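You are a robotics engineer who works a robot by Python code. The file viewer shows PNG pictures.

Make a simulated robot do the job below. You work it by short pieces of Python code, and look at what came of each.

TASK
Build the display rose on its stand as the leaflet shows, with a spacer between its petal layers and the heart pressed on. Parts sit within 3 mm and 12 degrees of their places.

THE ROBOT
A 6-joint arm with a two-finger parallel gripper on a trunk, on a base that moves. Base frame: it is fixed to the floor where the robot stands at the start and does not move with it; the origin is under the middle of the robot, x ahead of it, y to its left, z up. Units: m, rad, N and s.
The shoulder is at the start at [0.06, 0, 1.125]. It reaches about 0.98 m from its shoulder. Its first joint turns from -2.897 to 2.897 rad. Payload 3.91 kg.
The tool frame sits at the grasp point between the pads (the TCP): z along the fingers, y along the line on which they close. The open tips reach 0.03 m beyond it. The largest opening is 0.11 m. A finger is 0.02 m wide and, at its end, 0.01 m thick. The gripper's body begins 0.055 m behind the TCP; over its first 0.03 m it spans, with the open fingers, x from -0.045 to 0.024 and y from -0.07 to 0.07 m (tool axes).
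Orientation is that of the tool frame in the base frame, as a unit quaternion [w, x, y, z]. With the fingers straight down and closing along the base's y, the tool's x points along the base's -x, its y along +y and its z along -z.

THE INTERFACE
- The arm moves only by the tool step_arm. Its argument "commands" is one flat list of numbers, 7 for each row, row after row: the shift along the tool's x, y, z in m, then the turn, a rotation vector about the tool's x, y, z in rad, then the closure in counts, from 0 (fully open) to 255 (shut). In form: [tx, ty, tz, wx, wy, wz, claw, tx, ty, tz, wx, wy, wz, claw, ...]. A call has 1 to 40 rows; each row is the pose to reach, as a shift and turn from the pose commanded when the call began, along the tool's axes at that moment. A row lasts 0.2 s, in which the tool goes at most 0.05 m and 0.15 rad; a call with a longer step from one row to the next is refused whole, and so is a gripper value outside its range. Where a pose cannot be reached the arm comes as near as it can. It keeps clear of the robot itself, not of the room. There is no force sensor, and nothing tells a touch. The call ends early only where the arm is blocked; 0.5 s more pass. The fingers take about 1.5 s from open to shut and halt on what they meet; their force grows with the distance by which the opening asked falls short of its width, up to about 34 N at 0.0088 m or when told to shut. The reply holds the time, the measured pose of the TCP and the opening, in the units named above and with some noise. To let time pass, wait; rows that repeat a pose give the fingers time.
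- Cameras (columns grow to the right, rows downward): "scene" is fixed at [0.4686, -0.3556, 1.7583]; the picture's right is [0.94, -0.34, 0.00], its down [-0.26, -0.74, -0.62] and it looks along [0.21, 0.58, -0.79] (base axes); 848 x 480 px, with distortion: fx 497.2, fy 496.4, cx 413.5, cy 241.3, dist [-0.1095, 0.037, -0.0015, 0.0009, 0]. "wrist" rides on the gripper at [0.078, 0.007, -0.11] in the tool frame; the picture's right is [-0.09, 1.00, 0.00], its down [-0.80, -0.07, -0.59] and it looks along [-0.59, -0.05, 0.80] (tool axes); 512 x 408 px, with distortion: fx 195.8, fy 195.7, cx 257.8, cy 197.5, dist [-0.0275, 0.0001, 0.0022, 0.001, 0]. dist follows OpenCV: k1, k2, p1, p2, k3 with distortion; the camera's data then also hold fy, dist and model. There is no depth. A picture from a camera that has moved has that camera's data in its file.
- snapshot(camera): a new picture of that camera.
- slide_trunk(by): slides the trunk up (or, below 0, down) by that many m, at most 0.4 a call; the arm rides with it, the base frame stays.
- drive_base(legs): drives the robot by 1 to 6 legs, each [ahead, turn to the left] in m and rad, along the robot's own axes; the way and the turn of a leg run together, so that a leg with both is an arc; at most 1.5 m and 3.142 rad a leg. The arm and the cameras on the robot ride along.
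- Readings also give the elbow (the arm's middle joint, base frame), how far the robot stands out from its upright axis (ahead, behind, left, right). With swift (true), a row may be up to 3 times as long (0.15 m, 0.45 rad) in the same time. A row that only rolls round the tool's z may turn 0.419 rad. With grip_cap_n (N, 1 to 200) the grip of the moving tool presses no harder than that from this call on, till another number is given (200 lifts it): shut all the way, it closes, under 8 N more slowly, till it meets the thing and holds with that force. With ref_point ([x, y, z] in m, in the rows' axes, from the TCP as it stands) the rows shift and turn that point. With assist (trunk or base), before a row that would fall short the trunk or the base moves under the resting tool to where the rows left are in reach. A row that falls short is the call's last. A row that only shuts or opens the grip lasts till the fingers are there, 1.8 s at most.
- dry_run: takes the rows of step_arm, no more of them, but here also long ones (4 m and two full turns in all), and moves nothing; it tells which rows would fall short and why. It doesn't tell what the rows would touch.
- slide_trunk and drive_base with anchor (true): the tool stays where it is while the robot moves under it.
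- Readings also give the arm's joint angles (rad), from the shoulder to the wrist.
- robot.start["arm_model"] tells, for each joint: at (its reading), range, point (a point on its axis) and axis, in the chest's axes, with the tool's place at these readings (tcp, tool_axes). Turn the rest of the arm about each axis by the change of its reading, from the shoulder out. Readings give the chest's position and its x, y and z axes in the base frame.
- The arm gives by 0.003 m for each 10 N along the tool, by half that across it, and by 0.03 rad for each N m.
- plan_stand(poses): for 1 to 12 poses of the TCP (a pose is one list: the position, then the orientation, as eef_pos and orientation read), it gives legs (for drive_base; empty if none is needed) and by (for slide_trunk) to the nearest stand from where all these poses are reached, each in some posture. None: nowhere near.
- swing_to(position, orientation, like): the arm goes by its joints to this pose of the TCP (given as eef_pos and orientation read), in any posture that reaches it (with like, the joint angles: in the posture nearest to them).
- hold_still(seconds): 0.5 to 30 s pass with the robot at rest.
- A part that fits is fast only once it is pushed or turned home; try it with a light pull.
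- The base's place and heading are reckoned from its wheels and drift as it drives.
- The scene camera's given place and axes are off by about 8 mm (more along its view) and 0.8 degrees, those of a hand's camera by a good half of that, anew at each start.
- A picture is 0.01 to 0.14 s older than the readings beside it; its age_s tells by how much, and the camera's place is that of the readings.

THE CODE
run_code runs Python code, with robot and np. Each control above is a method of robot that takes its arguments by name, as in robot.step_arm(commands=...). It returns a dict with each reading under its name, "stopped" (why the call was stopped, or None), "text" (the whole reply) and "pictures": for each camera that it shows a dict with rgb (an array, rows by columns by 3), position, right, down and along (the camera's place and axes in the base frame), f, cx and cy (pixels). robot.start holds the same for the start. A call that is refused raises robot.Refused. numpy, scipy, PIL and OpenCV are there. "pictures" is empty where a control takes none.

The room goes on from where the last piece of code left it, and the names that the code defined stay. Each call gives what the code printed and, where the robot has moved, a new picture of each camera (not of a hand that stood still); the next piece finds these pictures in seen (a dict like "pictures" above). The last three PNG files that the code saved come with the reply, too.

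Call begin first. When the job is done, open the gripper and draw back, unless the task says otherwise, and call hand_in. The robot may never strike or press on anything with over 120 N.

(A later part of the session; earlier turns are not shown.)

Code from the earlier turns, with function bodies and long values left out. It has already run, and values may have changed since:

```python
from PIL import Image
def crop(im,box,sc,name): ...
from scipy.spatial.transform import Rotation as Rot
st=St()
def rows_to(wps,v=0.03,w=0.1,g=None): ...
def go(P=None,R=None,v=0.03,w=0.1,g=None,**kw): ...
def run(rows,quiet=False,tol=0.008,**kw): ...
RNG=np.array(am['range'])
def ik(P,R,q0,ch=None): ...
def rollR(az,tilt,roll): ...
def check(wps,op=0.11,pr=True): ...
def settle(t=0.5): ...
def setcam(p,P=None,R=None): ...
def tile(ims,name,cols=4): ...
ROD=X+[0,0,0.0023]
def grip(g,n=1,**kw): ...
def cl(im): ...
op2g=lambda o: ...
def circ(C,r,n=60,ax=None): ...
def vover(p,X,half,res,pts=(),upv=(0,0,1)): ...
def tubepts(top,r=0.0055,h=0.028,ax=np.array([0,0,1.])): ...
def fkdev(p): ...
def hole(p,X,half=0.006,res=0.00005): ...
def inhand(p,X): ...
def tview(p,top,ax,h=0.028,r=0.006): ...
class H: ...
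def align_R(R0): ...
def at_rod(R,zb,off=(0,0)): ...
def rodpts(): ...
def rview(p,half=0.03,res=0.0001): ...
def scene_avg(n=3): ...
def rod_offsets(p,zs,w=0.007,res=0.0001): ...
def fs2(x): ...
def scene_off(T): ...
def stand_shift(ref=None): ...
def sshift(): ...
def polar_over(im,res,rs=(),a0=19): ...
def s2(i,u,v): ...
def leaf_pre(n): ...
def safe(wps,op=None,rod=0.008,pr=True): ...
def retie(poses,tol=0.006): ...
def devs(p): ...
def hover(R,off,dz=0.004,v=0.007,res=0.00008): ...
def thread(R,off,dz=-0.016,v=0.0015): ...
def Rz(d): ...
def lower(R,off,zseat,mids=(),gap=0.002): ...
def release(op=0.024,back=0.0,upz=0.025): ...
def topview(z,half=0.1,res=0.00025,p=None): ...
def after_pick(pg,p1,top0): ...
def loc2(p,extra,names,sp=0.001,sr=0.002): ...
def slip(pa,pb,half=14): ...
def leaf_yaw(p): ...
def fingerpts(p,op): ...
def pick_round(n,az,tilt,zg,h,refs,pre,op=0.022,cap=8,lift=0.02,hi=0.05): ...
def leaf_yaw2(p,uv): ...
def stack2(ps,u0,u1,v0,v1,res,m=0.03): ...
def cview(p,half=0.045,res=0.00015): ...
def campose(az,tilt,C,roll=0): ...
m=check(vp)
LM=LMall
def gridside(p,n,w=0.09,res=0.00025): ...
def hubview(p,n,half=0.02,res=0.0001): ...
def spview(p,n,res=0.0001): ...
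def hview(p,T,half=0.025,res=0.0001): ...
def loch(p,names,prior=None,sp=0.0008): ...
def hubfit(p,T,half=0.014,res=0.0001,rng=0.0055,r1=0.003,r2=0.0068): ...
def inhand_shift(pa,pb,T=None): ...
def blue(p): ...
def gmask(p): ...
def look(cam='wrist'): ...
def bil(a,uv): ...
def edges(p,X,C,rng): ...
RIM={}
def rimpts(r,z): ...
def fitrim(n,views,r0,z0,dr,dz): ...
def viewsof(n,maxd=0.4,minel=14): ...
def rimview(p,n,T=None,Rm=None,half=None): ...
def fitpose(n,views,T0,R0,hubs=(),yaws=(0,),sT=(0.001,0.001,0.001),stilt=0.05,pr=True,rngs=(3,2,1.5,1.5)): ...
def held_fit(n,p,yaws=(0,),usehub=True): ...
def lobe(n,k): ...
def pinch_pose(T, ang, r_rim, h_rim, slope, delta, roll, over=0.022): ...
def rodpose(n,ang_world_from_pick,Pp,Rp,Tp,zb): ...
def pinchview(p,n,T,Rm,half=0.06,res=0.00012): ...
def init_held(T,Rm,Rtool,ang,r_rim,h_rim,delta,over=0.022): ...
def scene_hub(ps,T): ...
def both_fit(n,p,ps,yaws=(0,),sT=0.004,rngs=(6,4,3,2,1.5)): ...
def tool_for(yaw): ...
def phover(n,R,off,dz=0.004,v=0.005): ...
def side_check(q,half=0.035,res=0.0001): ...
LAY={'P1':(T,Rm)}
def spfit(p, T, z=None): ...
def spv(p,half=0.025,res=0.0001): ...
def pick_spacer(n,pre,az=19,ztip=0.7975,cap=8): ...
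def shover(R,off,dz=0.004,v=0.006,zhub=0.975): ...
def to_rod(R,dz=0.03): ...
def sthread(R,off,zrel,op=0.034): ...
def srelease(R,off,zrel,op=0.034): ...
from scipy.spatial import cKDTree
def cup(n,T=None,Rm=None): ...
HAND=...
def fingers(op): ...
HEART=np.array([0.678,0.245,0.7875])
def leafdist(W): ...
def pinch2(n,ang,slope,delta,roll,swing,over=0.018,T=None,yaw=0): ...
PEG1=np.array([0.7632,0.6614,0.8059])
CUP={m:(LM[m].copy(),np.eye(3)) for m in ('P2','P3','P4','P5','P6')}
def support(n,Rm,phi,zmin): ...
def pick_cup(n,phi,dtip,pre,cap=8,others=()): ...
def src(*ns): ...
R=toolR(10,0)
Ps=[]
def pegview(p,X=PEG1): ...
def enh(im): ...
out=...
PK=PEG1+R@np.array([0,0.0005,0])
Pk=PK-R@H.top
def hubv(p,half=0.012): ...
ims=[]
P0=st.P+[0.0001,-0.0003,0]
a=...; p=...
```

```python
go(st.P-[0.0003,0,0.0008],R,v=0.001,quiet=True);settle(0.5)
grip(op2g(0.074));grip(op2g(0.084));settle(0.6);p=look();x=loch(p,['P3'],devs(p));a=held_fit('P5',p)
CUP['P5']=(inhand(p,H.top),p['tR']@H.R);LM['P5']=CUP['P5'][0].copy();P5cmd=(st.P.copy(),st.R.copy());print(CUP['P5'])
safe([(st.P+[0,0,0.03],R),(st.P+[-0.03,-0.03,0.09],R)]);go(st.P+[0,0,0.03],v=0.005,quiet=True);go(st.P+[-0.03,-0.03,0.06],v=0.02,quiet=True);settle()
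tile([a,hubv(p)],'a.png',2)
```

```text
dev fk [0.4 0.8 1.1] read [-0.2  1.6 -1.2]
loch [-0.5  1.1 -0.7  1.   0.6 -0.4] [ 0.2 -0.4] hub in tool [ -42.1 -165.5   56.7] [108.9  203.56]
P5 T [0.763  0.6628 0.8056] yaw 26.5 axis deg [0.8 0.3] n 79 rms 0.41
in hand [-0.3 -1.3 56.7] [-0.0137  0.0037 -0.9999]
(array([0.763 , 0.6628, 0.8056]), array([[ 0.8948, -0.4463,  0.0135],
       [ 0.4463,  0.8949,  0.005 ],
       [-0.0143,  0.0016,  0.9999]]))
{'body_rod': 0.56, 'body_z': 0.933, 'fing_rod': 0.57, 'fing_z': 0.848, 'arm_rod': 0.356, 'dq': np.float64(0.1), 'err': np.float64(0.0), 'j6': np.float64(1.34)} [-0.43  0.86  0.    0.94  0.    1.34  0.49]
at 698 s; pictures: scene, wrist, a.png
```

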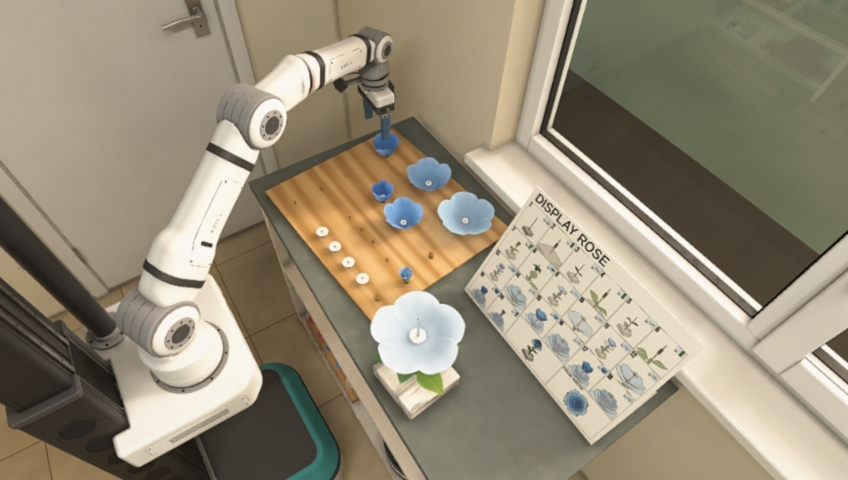

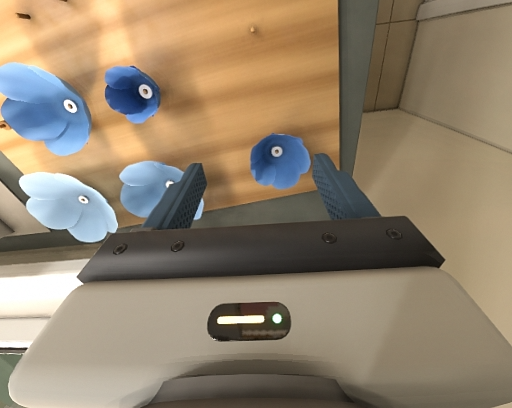

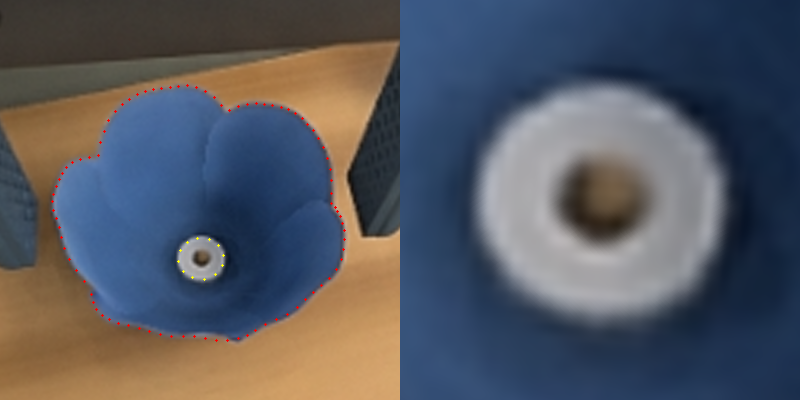

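```python
import linecache
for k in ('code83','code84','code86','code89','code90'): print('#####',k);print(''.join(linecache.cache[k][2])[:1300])
obs_={m:cKDTree(cup(m)) for m in ('P3','P4','P6')}
hp=np.vstack([circ(HEART+[0,0,z],r,20) for z,r in ((0.03,0.018),(0.045,0.02),(0.055,0.018),(0.055,0.008))]);obs_['heart']=cKDTree(hp)
for ang in (209,213,217,221):
  for delta in (3,8):
    for roll in (90,-90):
        P,R=pinch2('P2',ang,33,delta,roll,0);op=0.034;W=np.vstack([P-R[:,2]*b+np.vstack([HAND,fingers(op)])@R.T for b in (0,0.02,0.04)])
        d={m:t.query(W)[0].min() for m,t in obs_.items()};d['leaf']=leafdist(W);d['z']=W[:,2].min()-0.7875
        q,e=ik(P,R,[0.3,0.8,0,1.8,0.8,0.6,-0.5-np.radians(roll)]);print(ang,delta,roll,{k:round(float(v),3) for k,v in d.items()},q.round(2),round(e,4))
print(RIM['P2'][50:60].round(4), st.last['joint angles'],RNG)
```

```text
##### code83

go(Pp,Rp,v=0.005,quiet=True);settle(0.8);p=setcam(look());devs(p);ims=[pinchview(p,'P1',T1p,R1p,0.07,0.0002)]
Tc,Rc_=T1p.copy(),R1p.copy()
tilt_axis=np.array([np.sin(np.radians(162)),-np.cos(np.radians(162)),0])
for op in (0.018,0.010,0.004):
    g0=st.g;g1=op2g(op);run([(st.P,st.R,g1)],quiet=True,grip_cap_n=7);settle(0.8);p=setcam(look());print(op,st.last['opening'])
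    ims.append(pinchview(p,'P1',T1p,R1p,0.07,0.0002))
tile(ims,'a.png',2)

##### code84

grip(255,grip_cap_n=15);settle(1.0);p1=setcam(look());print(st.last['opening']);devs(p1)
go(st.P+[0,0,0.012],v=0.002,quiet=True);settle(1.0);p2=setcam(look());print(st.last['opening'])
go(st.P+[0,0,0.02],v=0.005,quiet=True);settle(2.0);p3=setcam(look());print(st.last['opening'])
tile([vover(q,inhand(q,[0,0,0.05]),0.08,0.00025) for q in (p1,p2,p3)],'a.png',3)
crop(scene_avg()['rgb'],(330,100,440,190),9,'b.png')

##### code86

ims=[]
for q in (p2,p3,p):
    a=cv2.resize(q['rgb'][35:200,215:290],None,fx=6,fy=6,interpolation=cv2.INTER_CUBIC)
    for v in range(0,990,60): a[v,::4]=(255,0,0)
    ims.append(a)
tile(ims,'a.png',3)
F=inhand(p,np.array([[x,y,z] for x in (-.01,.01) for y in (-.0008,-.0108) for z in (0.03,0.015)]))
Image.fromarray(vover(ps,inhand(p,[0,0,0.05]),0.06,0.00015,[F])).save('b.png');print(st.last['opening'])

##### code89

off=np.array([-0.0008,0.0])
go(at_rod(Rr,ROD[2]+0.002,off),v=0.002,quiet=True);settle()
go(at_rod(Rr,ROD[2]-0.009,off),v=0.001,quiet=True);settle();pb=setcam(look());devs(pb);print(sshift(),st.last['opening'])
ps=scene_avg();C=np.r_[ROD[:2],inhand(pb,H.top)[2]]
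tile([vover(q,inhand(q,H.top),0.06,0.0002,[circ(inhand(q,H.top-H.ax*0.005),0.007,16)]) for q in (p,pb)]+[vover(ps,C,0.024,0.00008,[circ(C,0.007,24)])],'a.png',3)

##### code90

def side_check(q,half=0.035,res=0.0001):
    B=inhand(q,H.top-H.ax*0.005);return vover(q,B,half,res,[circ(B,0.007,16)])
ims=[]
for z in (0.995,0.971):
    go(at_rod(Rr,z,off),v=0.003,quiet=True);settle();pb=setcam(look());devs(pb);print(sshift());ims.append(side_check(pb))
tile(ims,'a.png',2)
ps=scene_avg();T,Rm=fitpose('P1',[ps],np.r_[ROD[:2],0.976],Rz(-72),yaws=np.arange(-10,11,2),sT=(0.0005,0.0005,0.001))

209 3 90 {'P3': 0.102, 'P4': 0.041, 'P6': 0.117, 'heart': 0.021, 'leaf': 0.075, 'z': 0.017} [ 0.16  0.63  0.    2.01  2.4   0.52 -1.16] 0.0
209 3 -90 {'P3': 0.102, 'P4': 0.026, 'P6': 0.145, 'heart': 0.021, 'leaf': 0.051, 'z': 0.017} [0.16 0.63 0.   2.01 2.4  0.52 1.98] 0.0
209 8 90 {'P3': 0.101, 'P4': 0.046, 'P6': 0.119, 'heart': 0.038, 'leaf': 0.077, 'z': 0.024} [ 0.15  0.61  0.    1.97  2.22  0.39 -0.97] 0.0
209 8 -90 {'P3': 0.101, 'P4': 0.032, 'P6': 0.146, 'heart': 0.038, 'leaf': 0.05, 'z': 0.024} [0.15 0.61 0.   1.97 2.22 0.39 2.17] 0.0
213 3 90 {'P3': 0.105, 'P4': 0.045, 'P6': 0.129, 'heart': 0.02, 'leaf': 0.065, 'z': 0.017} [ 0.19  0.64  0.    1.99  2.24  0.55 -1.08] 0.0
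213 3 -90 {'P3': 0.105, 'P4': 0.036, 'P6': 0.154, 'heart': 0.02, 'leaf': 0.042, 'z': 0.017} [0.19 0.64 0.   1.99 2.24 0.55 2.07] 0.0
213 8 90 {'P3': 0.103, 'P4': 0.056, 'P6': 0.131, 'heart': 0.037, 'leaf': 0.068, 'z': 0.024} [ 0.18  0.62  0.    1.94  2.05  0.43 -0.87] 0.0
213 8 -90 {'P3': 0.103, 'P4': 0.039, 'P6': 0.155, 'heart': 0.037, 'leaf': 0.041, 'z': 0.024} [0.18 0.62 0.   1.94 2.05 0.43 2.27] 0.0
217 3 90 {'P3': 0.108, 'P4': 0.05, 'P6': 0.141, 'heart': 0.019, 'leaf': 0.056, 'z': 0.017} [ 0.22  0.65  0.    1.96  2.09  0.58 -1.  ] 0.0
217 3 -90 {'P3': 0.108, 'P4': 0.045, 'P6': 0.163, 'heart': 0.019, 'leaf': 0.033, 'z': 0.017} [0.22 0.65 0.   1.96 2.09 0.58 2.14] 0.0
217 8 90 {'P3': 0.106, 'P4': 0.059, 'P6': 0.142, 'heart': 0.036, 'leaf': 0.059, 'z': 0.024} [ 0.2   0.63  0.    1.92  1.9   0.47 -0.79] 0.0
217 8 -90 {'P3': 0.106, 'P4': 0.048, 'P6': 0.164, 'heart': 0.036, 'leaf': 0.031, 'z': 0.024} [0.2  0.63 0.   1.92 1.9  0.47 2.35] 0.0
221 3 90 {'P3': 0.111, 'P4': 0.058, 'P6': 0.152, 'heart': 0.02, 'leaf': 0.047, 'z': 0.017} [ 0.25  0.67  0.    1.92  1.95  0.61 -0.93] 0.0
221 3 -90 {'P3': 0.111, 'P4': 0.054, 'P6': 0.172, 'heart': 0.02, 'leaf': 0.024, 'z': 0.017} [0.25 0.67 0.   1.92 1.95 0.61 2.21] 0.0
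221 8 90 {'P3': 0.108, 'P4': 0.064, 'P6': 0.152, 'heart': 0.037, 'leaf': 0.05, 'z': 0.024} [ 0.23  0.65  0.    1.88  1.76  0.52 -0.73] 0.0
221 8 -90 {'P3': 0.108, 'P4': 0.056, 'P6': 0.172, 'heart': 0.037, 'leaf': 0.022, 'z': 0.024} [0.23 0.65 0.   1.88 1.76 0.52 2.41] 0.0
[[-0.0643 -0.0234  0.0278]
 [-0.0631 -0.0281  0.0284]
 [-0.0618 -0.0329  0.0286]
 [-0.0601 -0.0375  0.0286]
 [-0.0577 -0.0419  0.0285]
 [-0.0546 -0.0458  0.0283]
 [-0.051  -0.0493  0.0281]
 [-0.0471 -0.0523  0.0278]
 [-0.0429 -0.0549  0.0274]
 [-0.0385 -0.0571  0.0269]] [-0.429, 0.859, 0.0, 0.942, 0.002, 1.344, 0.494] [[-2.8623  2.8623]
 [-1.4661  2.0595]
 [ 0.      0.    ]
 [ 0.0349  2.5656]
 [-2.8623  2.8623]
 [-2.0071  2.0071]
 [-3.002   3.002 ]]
at 698 s; pictures: none, as the robot has not moved
```

```python
def rodpose2(n,rot,Pp,Rp,ang,delta,zb,T=None):
    T=LM[n] if T is None else T
    u=np.array([np.cos(np.radians(ang)),np.sin(np.radians(ang)),0]);ax=np.cross(u,[0,0,1.]);Rd=Rot.from_rotvec(ax*np.radians(delta)).as_matrix()
    B=T-[0,0,0.005];Rm=Rz(rot)@Rd.T
    return np.r_[ROD[:2],zb]+Rm@(Pp-B),Rm@Rp
t1=cKDTree(cup('P1',np.r_[ROD[:2],0.975],Rz(-72)))
for roll in (90,-90):
    Pp,Rp=pinch2('P2',217,33,7,roll,0)
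    for rot in (-108,-36,36,-180):
        for zb in (1.06,0.981):
            Pr,Rq=rodpose2('P2',rot,Pp,Rp,217,7,zb);s_=np.sign(-rot-40)
            q2,e=ik(Pr,Rq,[0.4,0.3,0,2,-1.3*s_,1.2,1.5*s_-np.radians(roll)+0.8]);W=Pr+np.vstack([HAND,fingers(0.012)])@Rq.T
            print(roll,rot,zb,Pr.round(3),q2.round(2),round(e,4),'leaf',round(leafdist(W),3),'P1',t1.query(W)[0].min().round(4))
```

```text
90 -108 1.06 [0.595 0.093 1.1  ] [ 0.25 -0.12  0.    2.04 -0.87  1.05  3.  ] 0.0927 leaf 0.281 P1 0.0804
90 -108 0.981 [0.595 0.093 1.021] [ 0.31 -0.06  0.    2.14 -0.83  0.89  3.  ] 0.1243 leaf 0.24 P1 0.004
90 -36 1.06 [0.54  0.015 1.1  ] [ 1.05 -0.29  0.    2.39  1.28  0.7  -0.16] 0.0 leaf 0.365 P1 0.0798
90 -36 0.981 [0.54  0.015 1.021] [ 1.05 -0.15  0.    2.52  1.62  0.66 -0.6 ] 0.0 leaf 0.324 P1 0.004
90 36 1.06 [ 0.597 -0.061  1.1  ] [ 1.11  0.43  0.    1.53  0.81  1.78 -0.65] 0.0 leaf 0.334 P1 0.0792
90 36 0.981 [ 0.597 -0.061  1.021] [ 1.11  0.51  0.    1.64  0.79  1.65 -0.78] 0.0 leaf 0.292 P1 0.0033
90 -180 1.06 [0.686 0.065 1.1  ] [ 0.29  0.61  0.    1.25 -0.66  2.01 -2.34] 0.0165 leaf 0.14 P1 0.0791
90 -180 0.981 [0.686 0.065 1.021] [ 0.29  0.7   0.    1.31 -0.61  1.93 -2.24] 0.0 leaf 0.077 P1 0.0035
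-90 -108 1.06 [0.595 0.093 1.1  ] [ 0.09 -0.04  0.    2.16 -1.13  1.15  0.4 ] 0.0 leaf 0.309 P1 0.0804
-90 -108 0.981 [0.595 0.093 1.021] [ 0.09  0.07  0.    2.28 -1.24  1.06  0.65] 0.0 leaf 0.268 P1 0.004
-90 -36 1.06 [0.54  0.015 1.1  ] [ 1.05 -0.29  0.    2.39  1.28  0.7   2.98] 0.0 leaf 0.365 P1 0.0798
-90 -36 0.981 [0.54  0.015 1.021] [ 1.05 -0.15  0.    2.52  1.62  0.66  2.55] 0.0 leaf 0.324 P1 0.004
-90 36 1.06 [ 0.597 -0.061  1.1  ] [1.11 0.43 0.   1.53 0.81 1.78 2.49] 0.0 leaf 0.334 P1 0.0792
-90 36 0.981 [ 0.597 -0.061  1.021] [1.11 0.51 0.   1.64 0.79 1.65 2.36] 0.0 leaf 0.292 P1 0.0033
-90 -180 1.06 [0.686 0.065 1.1  ] [ 0.29  0.61  0.    1.25 -0.66  2.01  0.8 ] 0.0165 leaf 0.14 P1 0.0791
-90 -180 0.981 [0.686 0.065 1.021] [ 0.29  0.7   0.    1.31 -0.61  1.93  0.9 ] 0.0 leaf 0.077 P1 0.0035
at 698 s; pictures: none, as the robot has not moved
```

```python
ANG=215;Pp,Rp=pinch2('P2',ANG,33,7,-90,0);Ppre=Pp-Rp[:,2]*0.04
wps=[([0.70,0.52,0.97],rollR(20,5,-20)),([0.72,0.36,0.98],rollR(35,30,-70)),(Ppre+[0,0,0.08],Rp),(Ppre+[0,0,0.03],Rp)]
safe(wps+[(Ppre,Rp),(Pp,Rp)],op=0.034)
def pathclear(wps,op,names):
    ob={m:cKDTree(cup(m,*CUP[m])) for m in names};ob['heart']=cKDTree(hp);ob['rose']=cKDTree(np.vstack([cup(m,*LAY[m]) for m in LAY]+[rodpts()]));mn={}
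    B=np.vstack([HAND[::3],fingers(op)])
    for P,R_,_ in rows_to(wps,0.015,0.08):
        W=P+B@R_.T
        for m,t in ob.items(): mn[m]=min(mn.get(m,9),t.query(W)[0].min())
        mn['leaf']=min(mn.get('leaf',9),leafdist(W))
    print({k:round(float(v),3) for k,v in mn.items()});return mn
m=pathclear(wps+[(Ppre,Rp)],0.034,['P2','P3','P4','P5','P6']);assert min(m.values())>0.012
run(rows_to(wps,0.025,0.08,g=op2g(0.034)),quiet=True);settle(1.0);p=setcam(look());devs(p)
Image.fromarray(pinchview(p,'P2',*CUP['P2'],0.08,0.0002)).save('a.png');crop(scene_avg()['rgb'],(370,150,560,300),5,'b.png')
```

```text
{'body_rod': 0.109, 'body_z': 0.841, 'fing_rod': 0.265, 'fing_z': 0.807, 'arm_rod': 0.169, 'dq': np.float64(0.38), 'err': np.float64(0.0725), 'j6': np.float64(0.34)} [ 0.14  0.61  0.    1.77  1.09  0.34 -3.  ]
Traceback (most recent call last):
  File "code112", line 3, in <module>
    safe(wps+[(Ppre,Rp),(Pp,Rp)],op=0.034)
    ~~~~^^^^^^^^^^^^^^^^^^^^^^^^^^^^^^^^^^
  File "code37", line 4, in safe
    assert m['err']<0.0005 and m['dq']<0.5 and m['body_rod']>rod and m['arm_rod']>0.02,m
           ^^^^^^^^^^^^^^^^^^^^^^^^^^^^^^^^^^^^^^^^^^^^^^^^^^^^^^^^^^^^^^^^^^^^^^^^^^^
AssertionError: {'body_rod': 0.109, 'body_z': 0.841, 'fing_rod': 0.265, 'fing_z': 0.807, 'arm_rod': 0.169, 'dq': np.float64(0.38), 'err': np.float64(0.0725), 'j6': np.float64(0.34)}
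at 698 s; pictures: none, as the robot has not moved
```

```python
def pathclear(wps,op,names):
    ob={m:cKDTree(cup(m,*CUP[m])) for m in names};ob['heart']=cKDTree(hp);ob['rose']=cKDTree(np.vstack([cup(m,*LAY[m]) for m in LAY]+[rodpts()]));mn={}
    B=np.vstack([HAND[::3],fingers(op)])
    for P,R_,_ in rows_to(wps,0.015,0.08):
        W=P+B@R_.T
        for m,t in ob.items(): mn[m]=min(mn.get(m,9),t.query(W)[0].min())
        mn['leaf']=min(mn.get('leaf',9),leafdist(W))
    print({k:round(float(v),3) for k,v in mn.items()});return mn
ANG=217;Pp,Rp=pinch2('P2',ANG,33,7,90,0);Ppre=Pp-Rp[:,2]*0.04
wps=[([0.70,0.52,0.97],rollR(25,5,25)),([0.72,0.36,0.98],rollR(37,30,70)),(Ppre+[0,0,0.08],Rp),(Ppre+[0,0,0.03],Rp)]
Pr,Rq=rodpose2('P2',36,Pp,Rp,ANG,7,1.07);Pr2,_=rodpose2('P2',36,Pp,Rp,ANG,7,0.981)
Rm_=rodpose2('P2',18,Pp,Rp,ANG,7,1.07)[1]
check(wps+[(Ppre,Rp),(Pp,Rp),(Pp+[0,0,0.1],Rp),([0.68,0.18,1.13],Rm_),(Pr,Rq),(Pr2,Rq),(Pr2-Rq[:,2]*0.05,Rq)],0.034)
safe(wps+[(Ppre,Rp),(Pp,Rp)],op=0.034)
m=pathclear(wps+[(Ppre,Rp)],0.034,['P2','P3','P4','P5','P6']);assert min(m.values())>0.012
run(rows_to(wps,0.025,0.07,g=op2g(0.034)),quiet=True);settle(1.0);p=setcam(look());devs(p)
Image.fromarray(pinchview(p,'P2',*CUP['P2'],0.08,0.0002)).save('a.png');crop(scene_avg()['rgb'],(370,150,560,300),5,'b.png')
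```

```text
{'body_rod': 0.069, 'body_z': 0.841, 'fing_rod': 0.039, 'fing_z': 0.807, 'arm_rod': 0.109, 'dq': np.float64(0.23), 'err': np.float64(0.0), 'j6': np.float64(0.43)} [ 1.17  0.53  0.    1.52  0.76  1.76 -0.75]
{'body_rod': 0.102, 'body_z': 0.841, 'fing_rod': 0.263, 'fing_z': 0.807, 'arm_rod': 0.123, 'dq': np.float64(0.23), 'err': np.float64(0.0), 'j6': np.float64(0.43)} [ 0.21  0.64  0.    1.93  1.94  0.49 -0.84]
{'P2': 0.025, 'P3': 0.103, 'P4': 0.066, 'P5': 0.083, 'P6': 0.094, 'heart': 0.033, 'rose': 0.028, 'leaf': 0.071}
dev fk [ 0.1  0.5 -0.1] read [-1.6  0.3 -1.1]
at 705 s; pictures: scene, wrist, a.png, b.png
```

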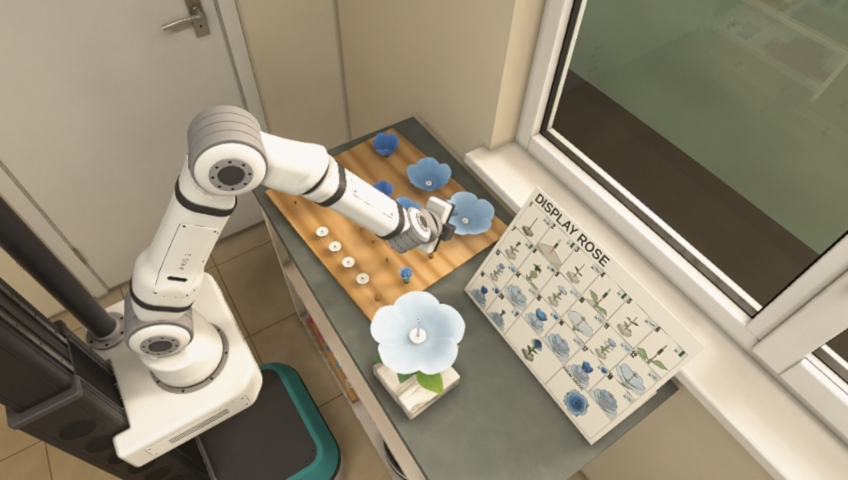

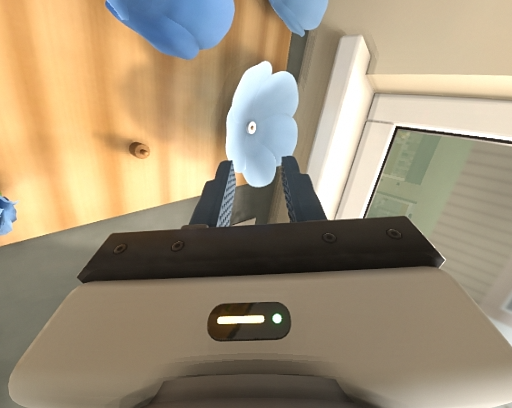

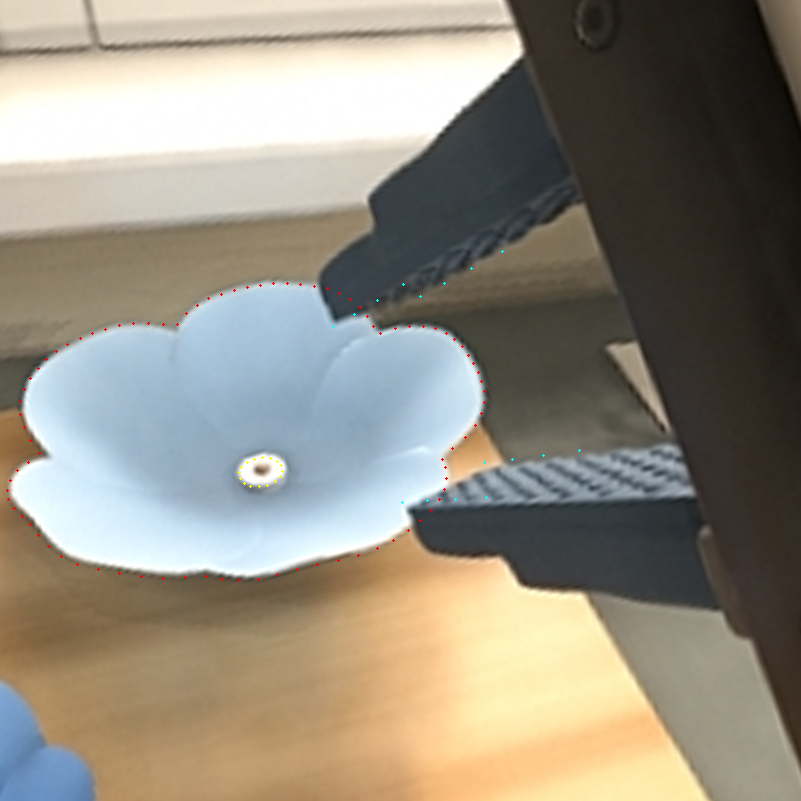

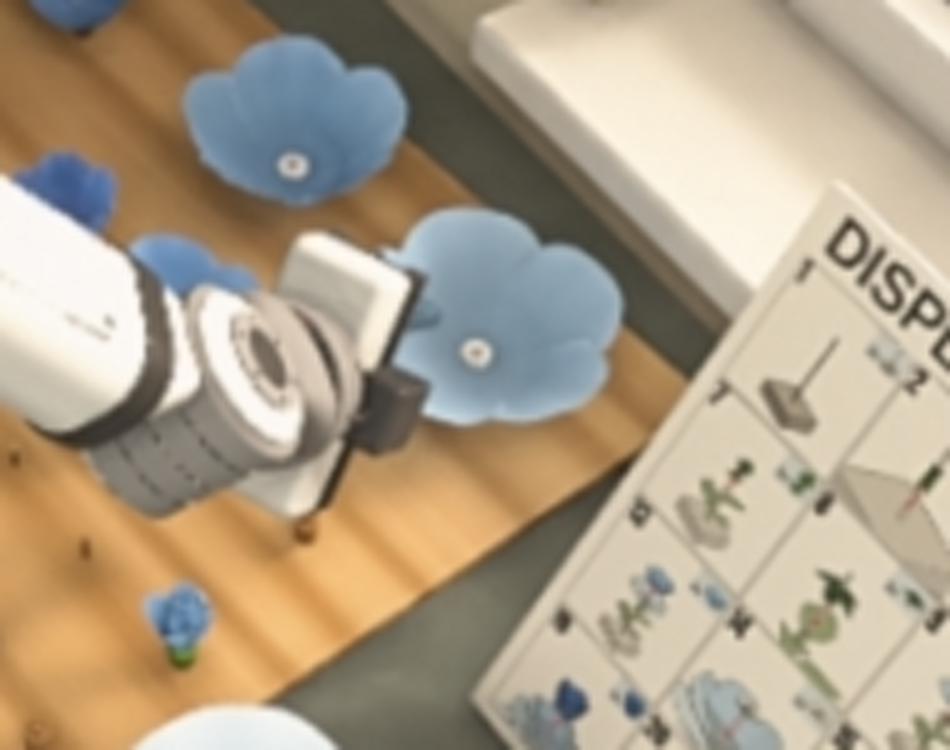

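```python
go(Ppre,Rp,v=0.005,quiet=True);settle(0.8);p=setcam(look());x=loch(p,['P2'],devs(p));ims=[pinchview(p,'P2',*CUP['P2'],0.07,0.0002)]
go(Pp,Rp,v=0.004,quiet=True);settle(0.8);p=setcam(look());x=loch(p,['P2'],devs(p));ims.append(pinchview(p,'P2',*CUP['P2'],0.07,0.0002));xP=x
T_,R_=fitpose('P2',[p],*CUP['P2'])
tile(ims,'a.png',2)
```

```text
dev fk [-0.3 -0.7 -0.9] read [-1.6  0.1 -1.1]
loch [-0.6 -0.4 -0.9 -0.1  0.2  0.1] [-0.1 -0. ] hub in tool [ -0.1  15.5 126.7] [270.89 130.13]
dev fk [-0.2  0.3 -0.9] read [-1.  -0.3 -1. ]
loch [-0.2  0.1 -0.5  0.  -0.1 -0. ] [0.1 0. ] hub in tool [-0.1 14.8 86.5] [272.29 142.32]
P2 T [0.8745 0.357  0.8055] yaw 0.4 axis deg [0.3 0.1] n 66 rms 0.44
at 711 s; pictures: scene, wrist, a.png
```

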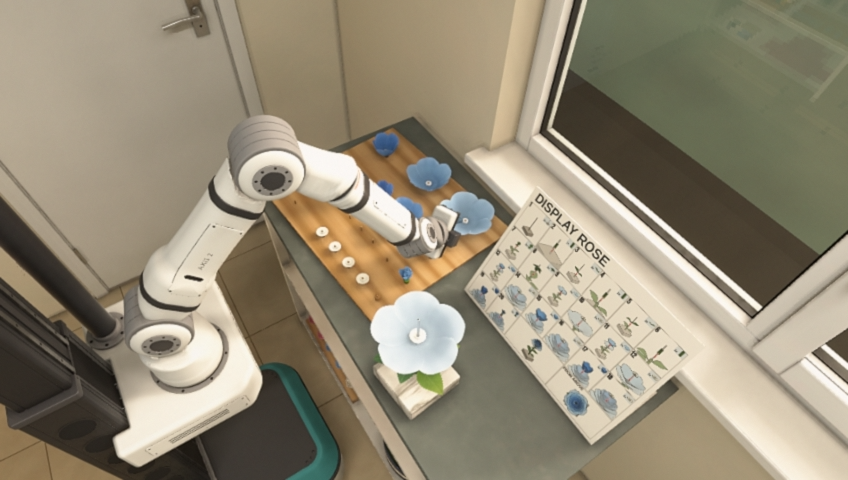

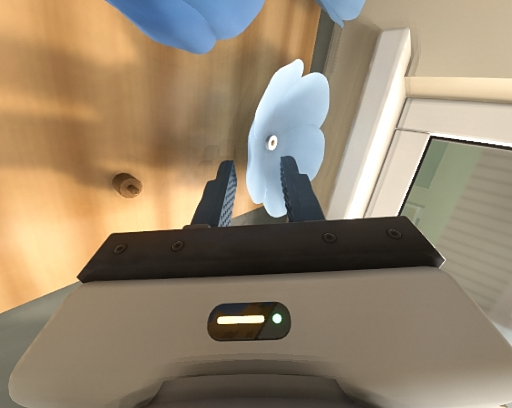

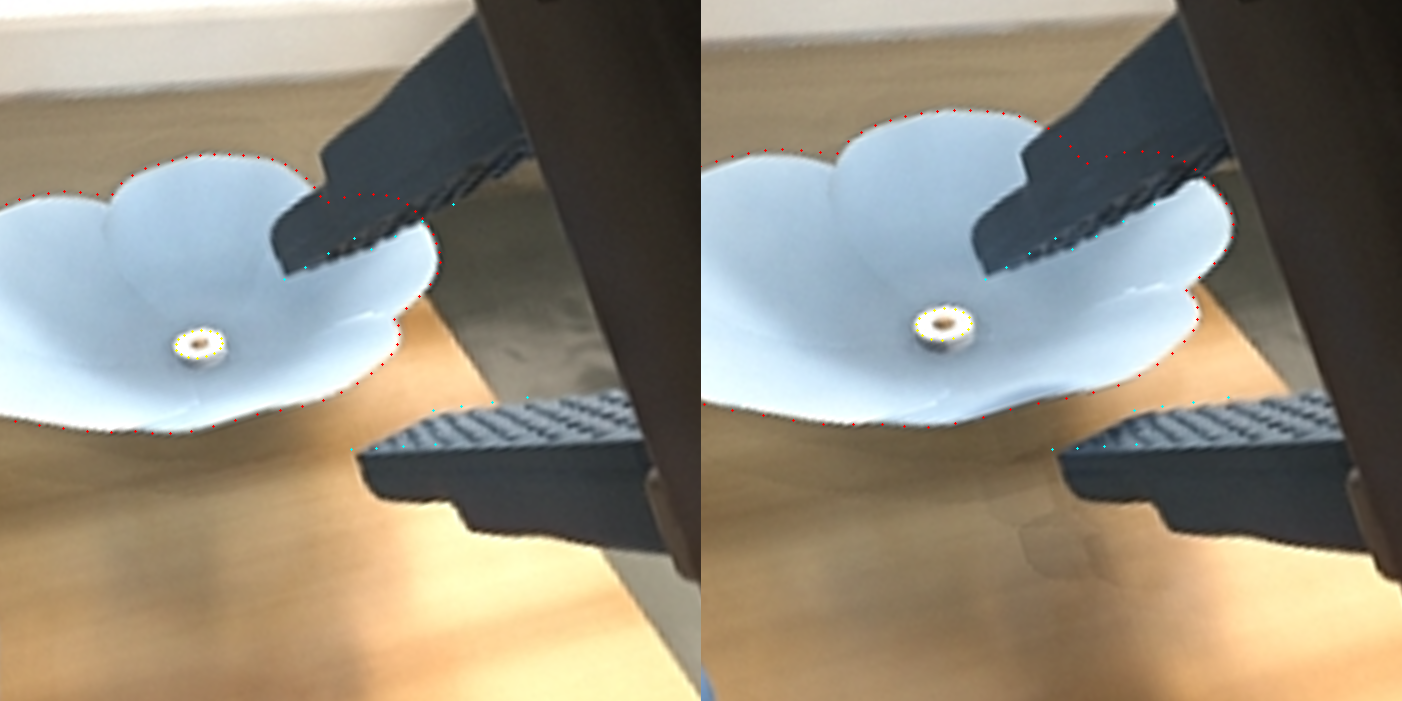

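```python
pg=p;H.top=(CUP['P2'][0]-p['tP'])@p['tR'];H.R=p['tR'].T@CUP['P2'][1];H.ax=H.R[:,2].copy();H.h=0.0055
ims=[]
for op in (0.018,0.012,0.007,0.003):
    run([(st.P,st.R,op2g(op))],quiet=True,grip_cap_n=7);settle(0.8);p=look();setcam(p,pg['tP'],pg['tR']);print(op,st.last['opening'])
    ims.append(pinchview(p,'P2',*CUP['P2'],0.07,0.0002))
tile(ims,'a.png',2)
```

```text
0.018 0.0203
0.012 0.0162
0.007 0.0078
0.003 0.0035
at 719 s; pictures: scene, wrist, a.png
```

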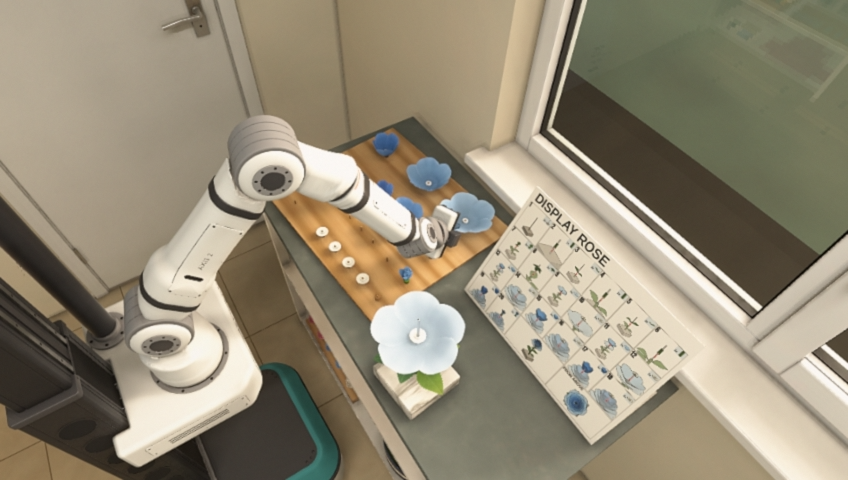

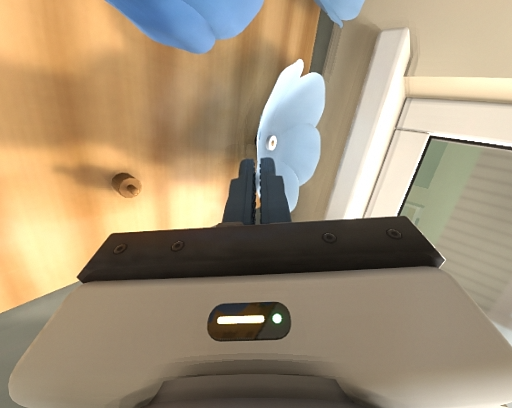

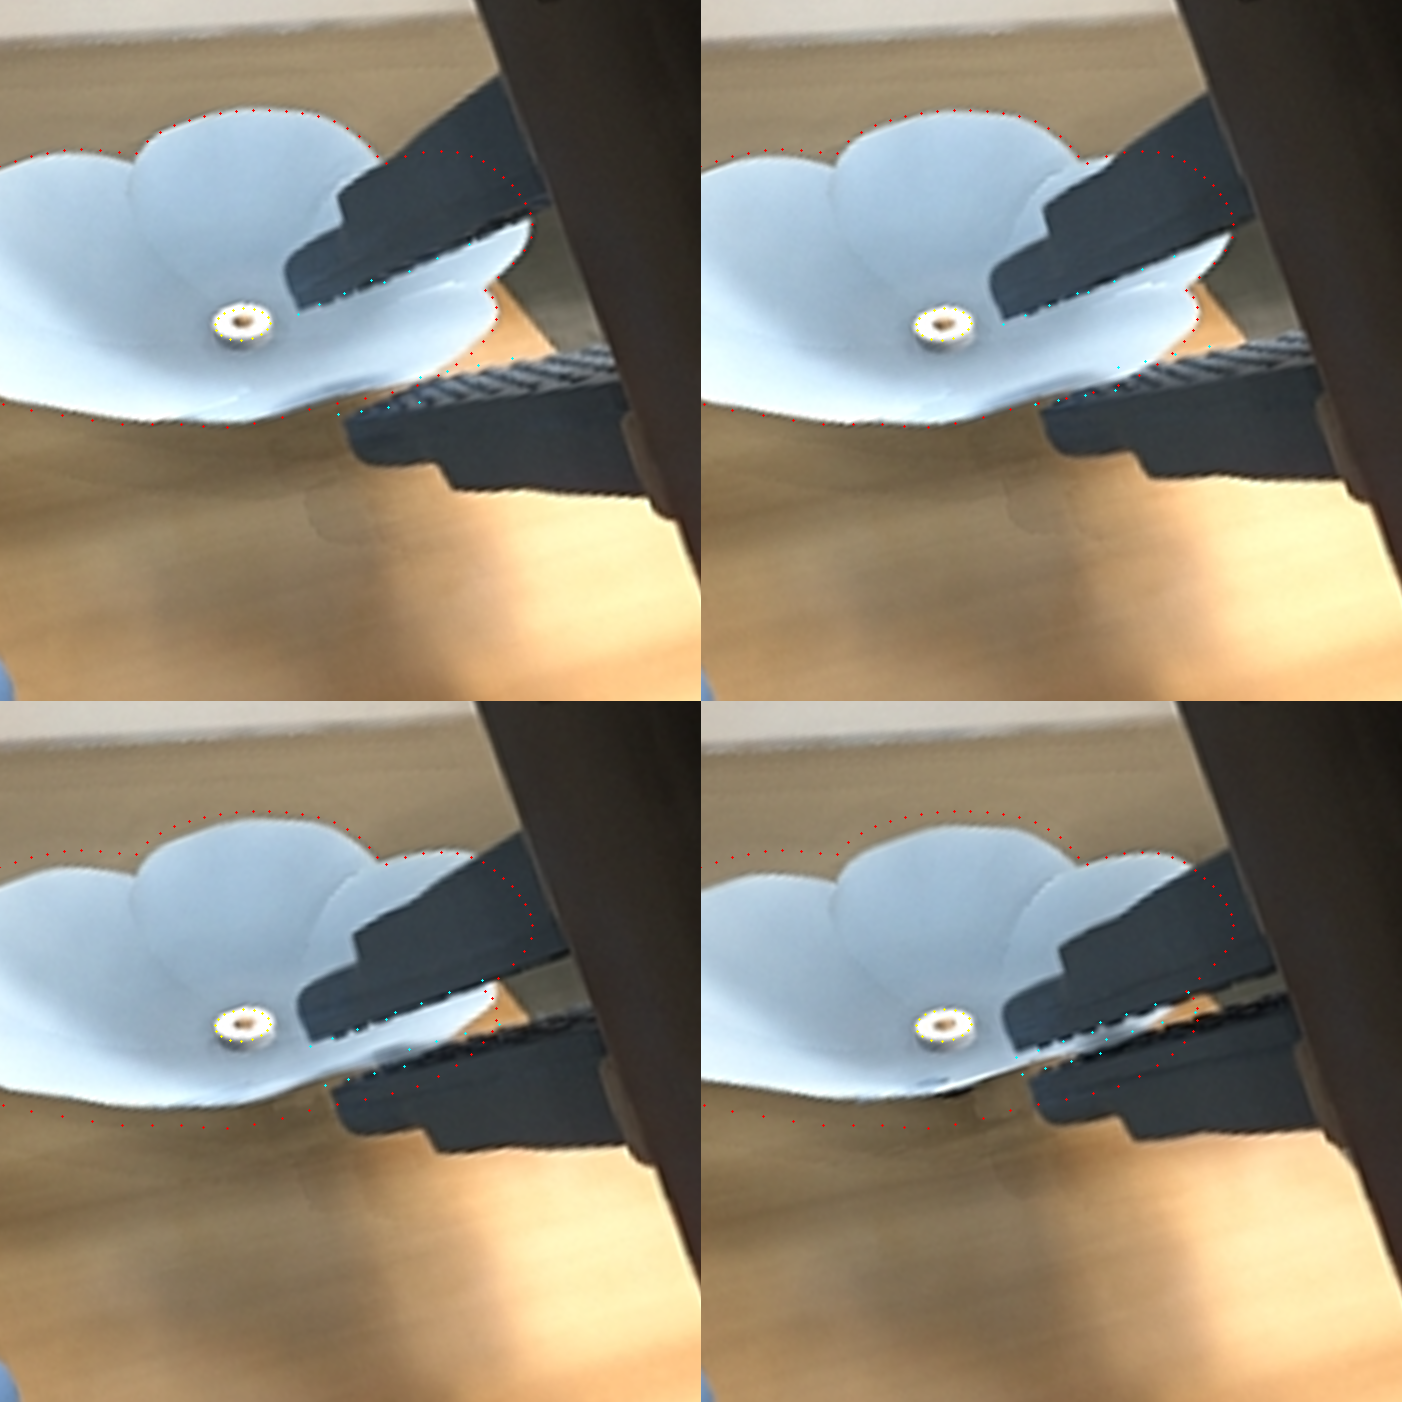

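```python
grip(255,grip_cap_n=15);settle(1.0);p1=setcam(look());print(st.last['opening']);devs(p1)
go(st.P+[0,0,0.012],v=0.002,quiet=True);settle(1.0);p2=setcam(look());print(st.last['opening'])
go(st.P+[0,0,0.025],v=0.005,quiet=True);settle(2.0);p3=setcam(look());print(st.last['opening']);devs(p3)
u=np.array([np.cos(np.radians(ANG)),np.sin(np.radians(ANG)),0]);Rd=Rot.from_rotvec(np.cross(u,[0,0,1.])*np.radians(7)).as_matrix();H.R=Rp.T@Rd;H.ax=H.R[:,2].copy()
ps=scene_avg();ims=both_fit('P2',p3,ps);LM.pop('P2')
tile([vover(q,inhand(q,[0,0,0.05]),0.08,0.0004)[:400,:400] for q in (p1,p2,p3)]+ims,'a.png',3)
```

```text
0.0025
dev fk [0.2 0.4 0.2] read [-1.1 -0.   0.3]
0.0025
0.0025
dev fk [-0.1  0.2 -0.5] read [-1.3  1.  -1.6]
scene hub [-3.9 -1.6  0. ] [-4.3 -1.4  0. ] 0.0077
P2 T [0.8713 0.3552 0.8439] yaw 0.1 axis deg [5.8 3.6] n 123 rms 0.55
in hand [ 0.3 12.7 83. ] [-0.0109  0.8364 -0.548 ]
at 728 s; pictures: scene, wrist, a.png
```

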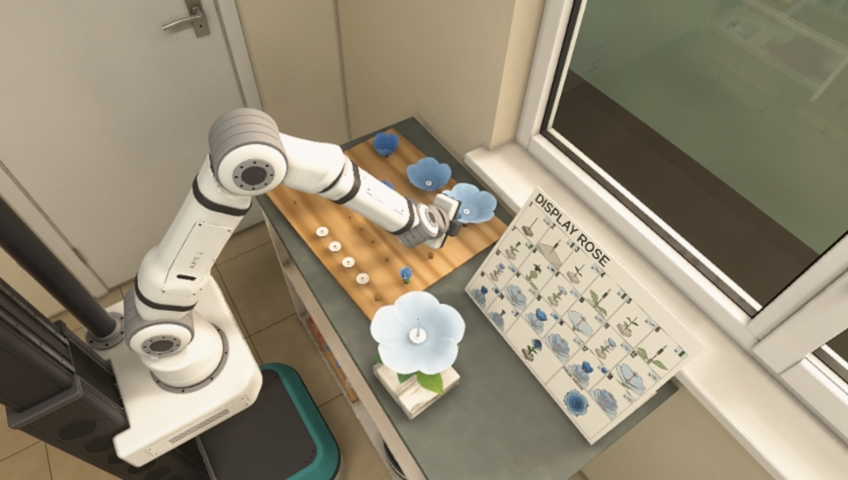

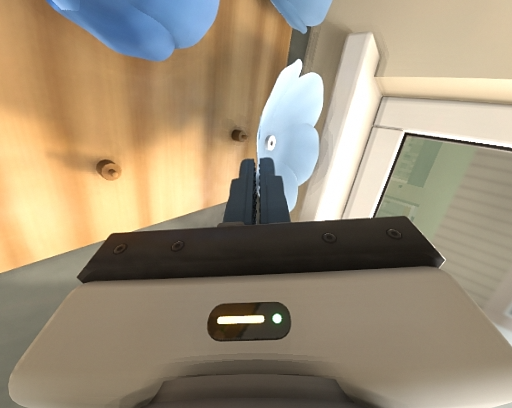

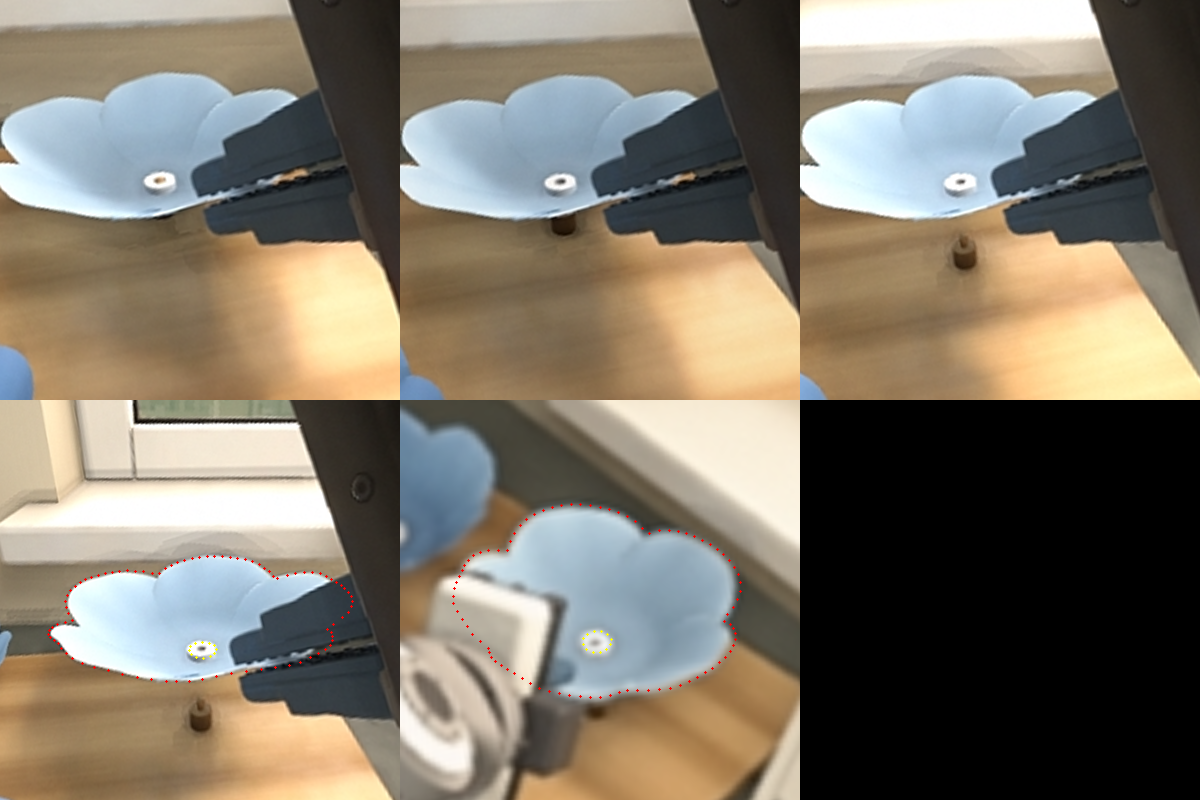

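```python
H.top=np.array([0,0.0135,0.086]);a=held_fit('P2',p3)
def heldclear(n,wps,names):
    ob={m:cKDTree(cup(m,*CUP[m])) for m in names};ob['heart']=cKDTree(hp);ob['rose']=cKDTree(np.vstack([cup(m,*LAY[m]) for m in LAY]+[rodpts()]));mn={}
    B=cup(n,H.top,H.R)
    for P,R_,_ in rows_to(wps,0.015,0.08):
        W=P+B@R_.T
        for m,t in ob.items(): mn[m]=min(mn.get(m,9),t.query(W)[0].min())
        mn['leaf']=min(mn.get('leaf',9),leafdist(W))
    print('held',{k:round(float(v),3) for k,v in mn.items()});return mn
Rr=tool_for(36)
wps=[(st.P+[-0.01,0,0.09],st.R),([0.75,0.28,1.11],tool_for(5)@Rot.from_euler('x',0,degrees=True).as_matrix()),([0.66,0.12,1.15],tool_for(22)),(at_rod(Rr,ROD[2]+0.055),Rr),(at_rod(Rr,ROD[2]+0.03),Rr)]
check(wps+[(at_rod(Rr,0.981),Rr)],0.003);safe(wps)
m=pathclear(wps,0.003,['P3','P4','P6']);m2=heldclear('P2',wps,['P3','P4','P6']);assert min(m.values())>0.015 and min(m2.values())>0.015
run(rows_to(wps,0.015,0.05),quiet=True);settle(1.0);p=setcam(look());devs(p);ps=scene_avg()
ims=[a]+both_fit('P2',p,ps);tile(ims,'a.png',3)
```

```text
P2 T [0.8738 0.3564 0.8427] yaw -0.1 axis deg [5.3 4. ] n 56 rms 0.42
in hand [-0.3 13.6 85.8] [ 0.0004  0.835  -0.5502]
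{'body_rod': 0.094, 'body_z': 0.901, 'fing_rod': 0.045, 'fing_z': 0.878, 'arm_rod': 0.146, 'dq': np.float64(0.11), 'err': np.float64(0.0), 'j6': np.float64(0.46)} [ 1.11  0.5   0.    1.64  0.78  1.65 -0.78]
{'body_rod': 0.094, 'body_z': 0.901, 'fing_rod': 0.073, 'fing_z': 0.879, 'arm_rod': 0.146, 'dq': np.float64(0.11), 'err': np.float64(0.0), 'j6': np.float64(0.46)} [ 1.11  0.42  0.    1.53  0.81  1.79 -0.64]
{'P3': 0.122, 'P4': 0.075, 'P6': 0.175, 'heart': 0.07, 'rose': 0.059, 'leaf': 0.073}
held {'P3': 0.046, 'P4': 0.055, 'P6': 0.135, 'heart': 0.148, 'rose': 0.033, 'leaf': 0.081}
dev fk [ 1.5 -0.5  0. ] read [ 1.3 -0.4 -0.7]
scene hub [-0.1 -1.2  0. ] [ 0.1 -0.9  0. ] 0.0074
P2 T [0.6206 0.0135 1.0722] yaw 36.7 axis deg [-0.   0.4] n 99 rms 0.45
in hand [-0.7 13.  82.7] [ 0.0032  0.8386 -0.5448]
at 738 s; pictures: scene, wrist, a.png
```

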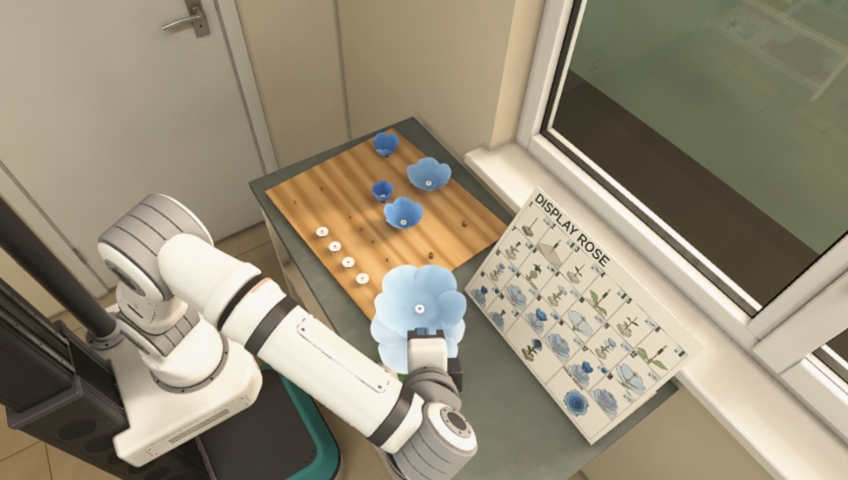

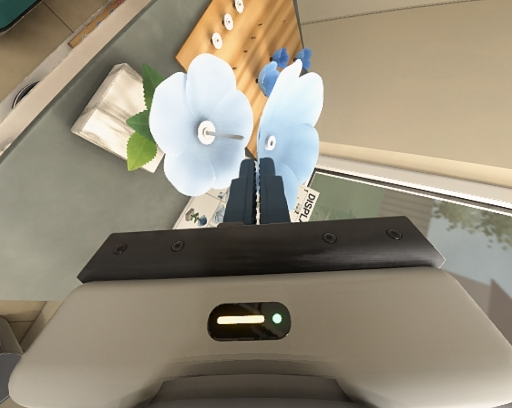

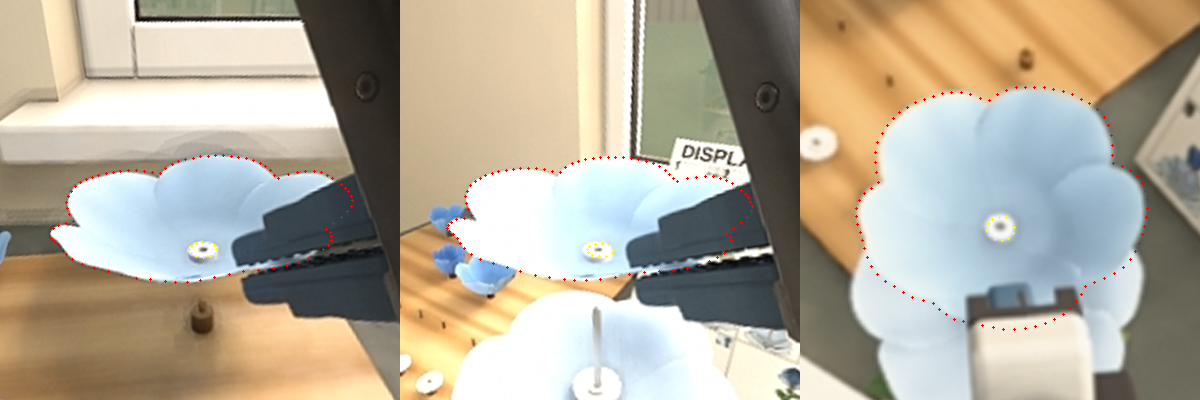

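```python
H.top=np.array([-0.0003,0.0136,0.0858]);H.R=Rr.T@Rz(36);H.ax=H.R[:,2].copy();a=held_fit('P2',p)
def rodov(p,zs,half=0.036,res=0.00008):
    T=inhand(p,H.top);return vover(p,np.r_[ROD[:2],(ROD[2]+zs)/2+0.005],half,res,[np.vstack([circ(ROD-[0,0,dz],0.0023,8) for dz in (0.0023,0.015,0.03)]+[ROD[None],circ(np.r_[ROD[:2],zs-0.002],0.0145,36),circ(np.r_[ROD[:2],zs],0.0063,16)]),circ(T,0.007,16)])
Image.fromarray(rodov(p,0.980)).save('a.png');print(p['position'],ROD)
T_,R_=fitpose('P1',[p],np.r_[ROD[:2],0.975],Rz(-72),sT=(0.003,)*3,stilt=0.01)
```

```text
P2 T [0.6215 0.0169 1.0707] yaw 36.5 axis deg [-0.2  0. ] n 42 rms 0.49
in hand [-0.6 13.7 86.5] [ 0.0034  0.8347 -0.5507]
[ 0.5024 -0.1209  1.1711] [0.6211 0.0164 1.0354]
P1 T [0.6198 0.018  0.9734] yaw -72.1 axis deg [-0.3 -1.1] n 70 rms 0.38
at 738 s; pictures: a.png
```

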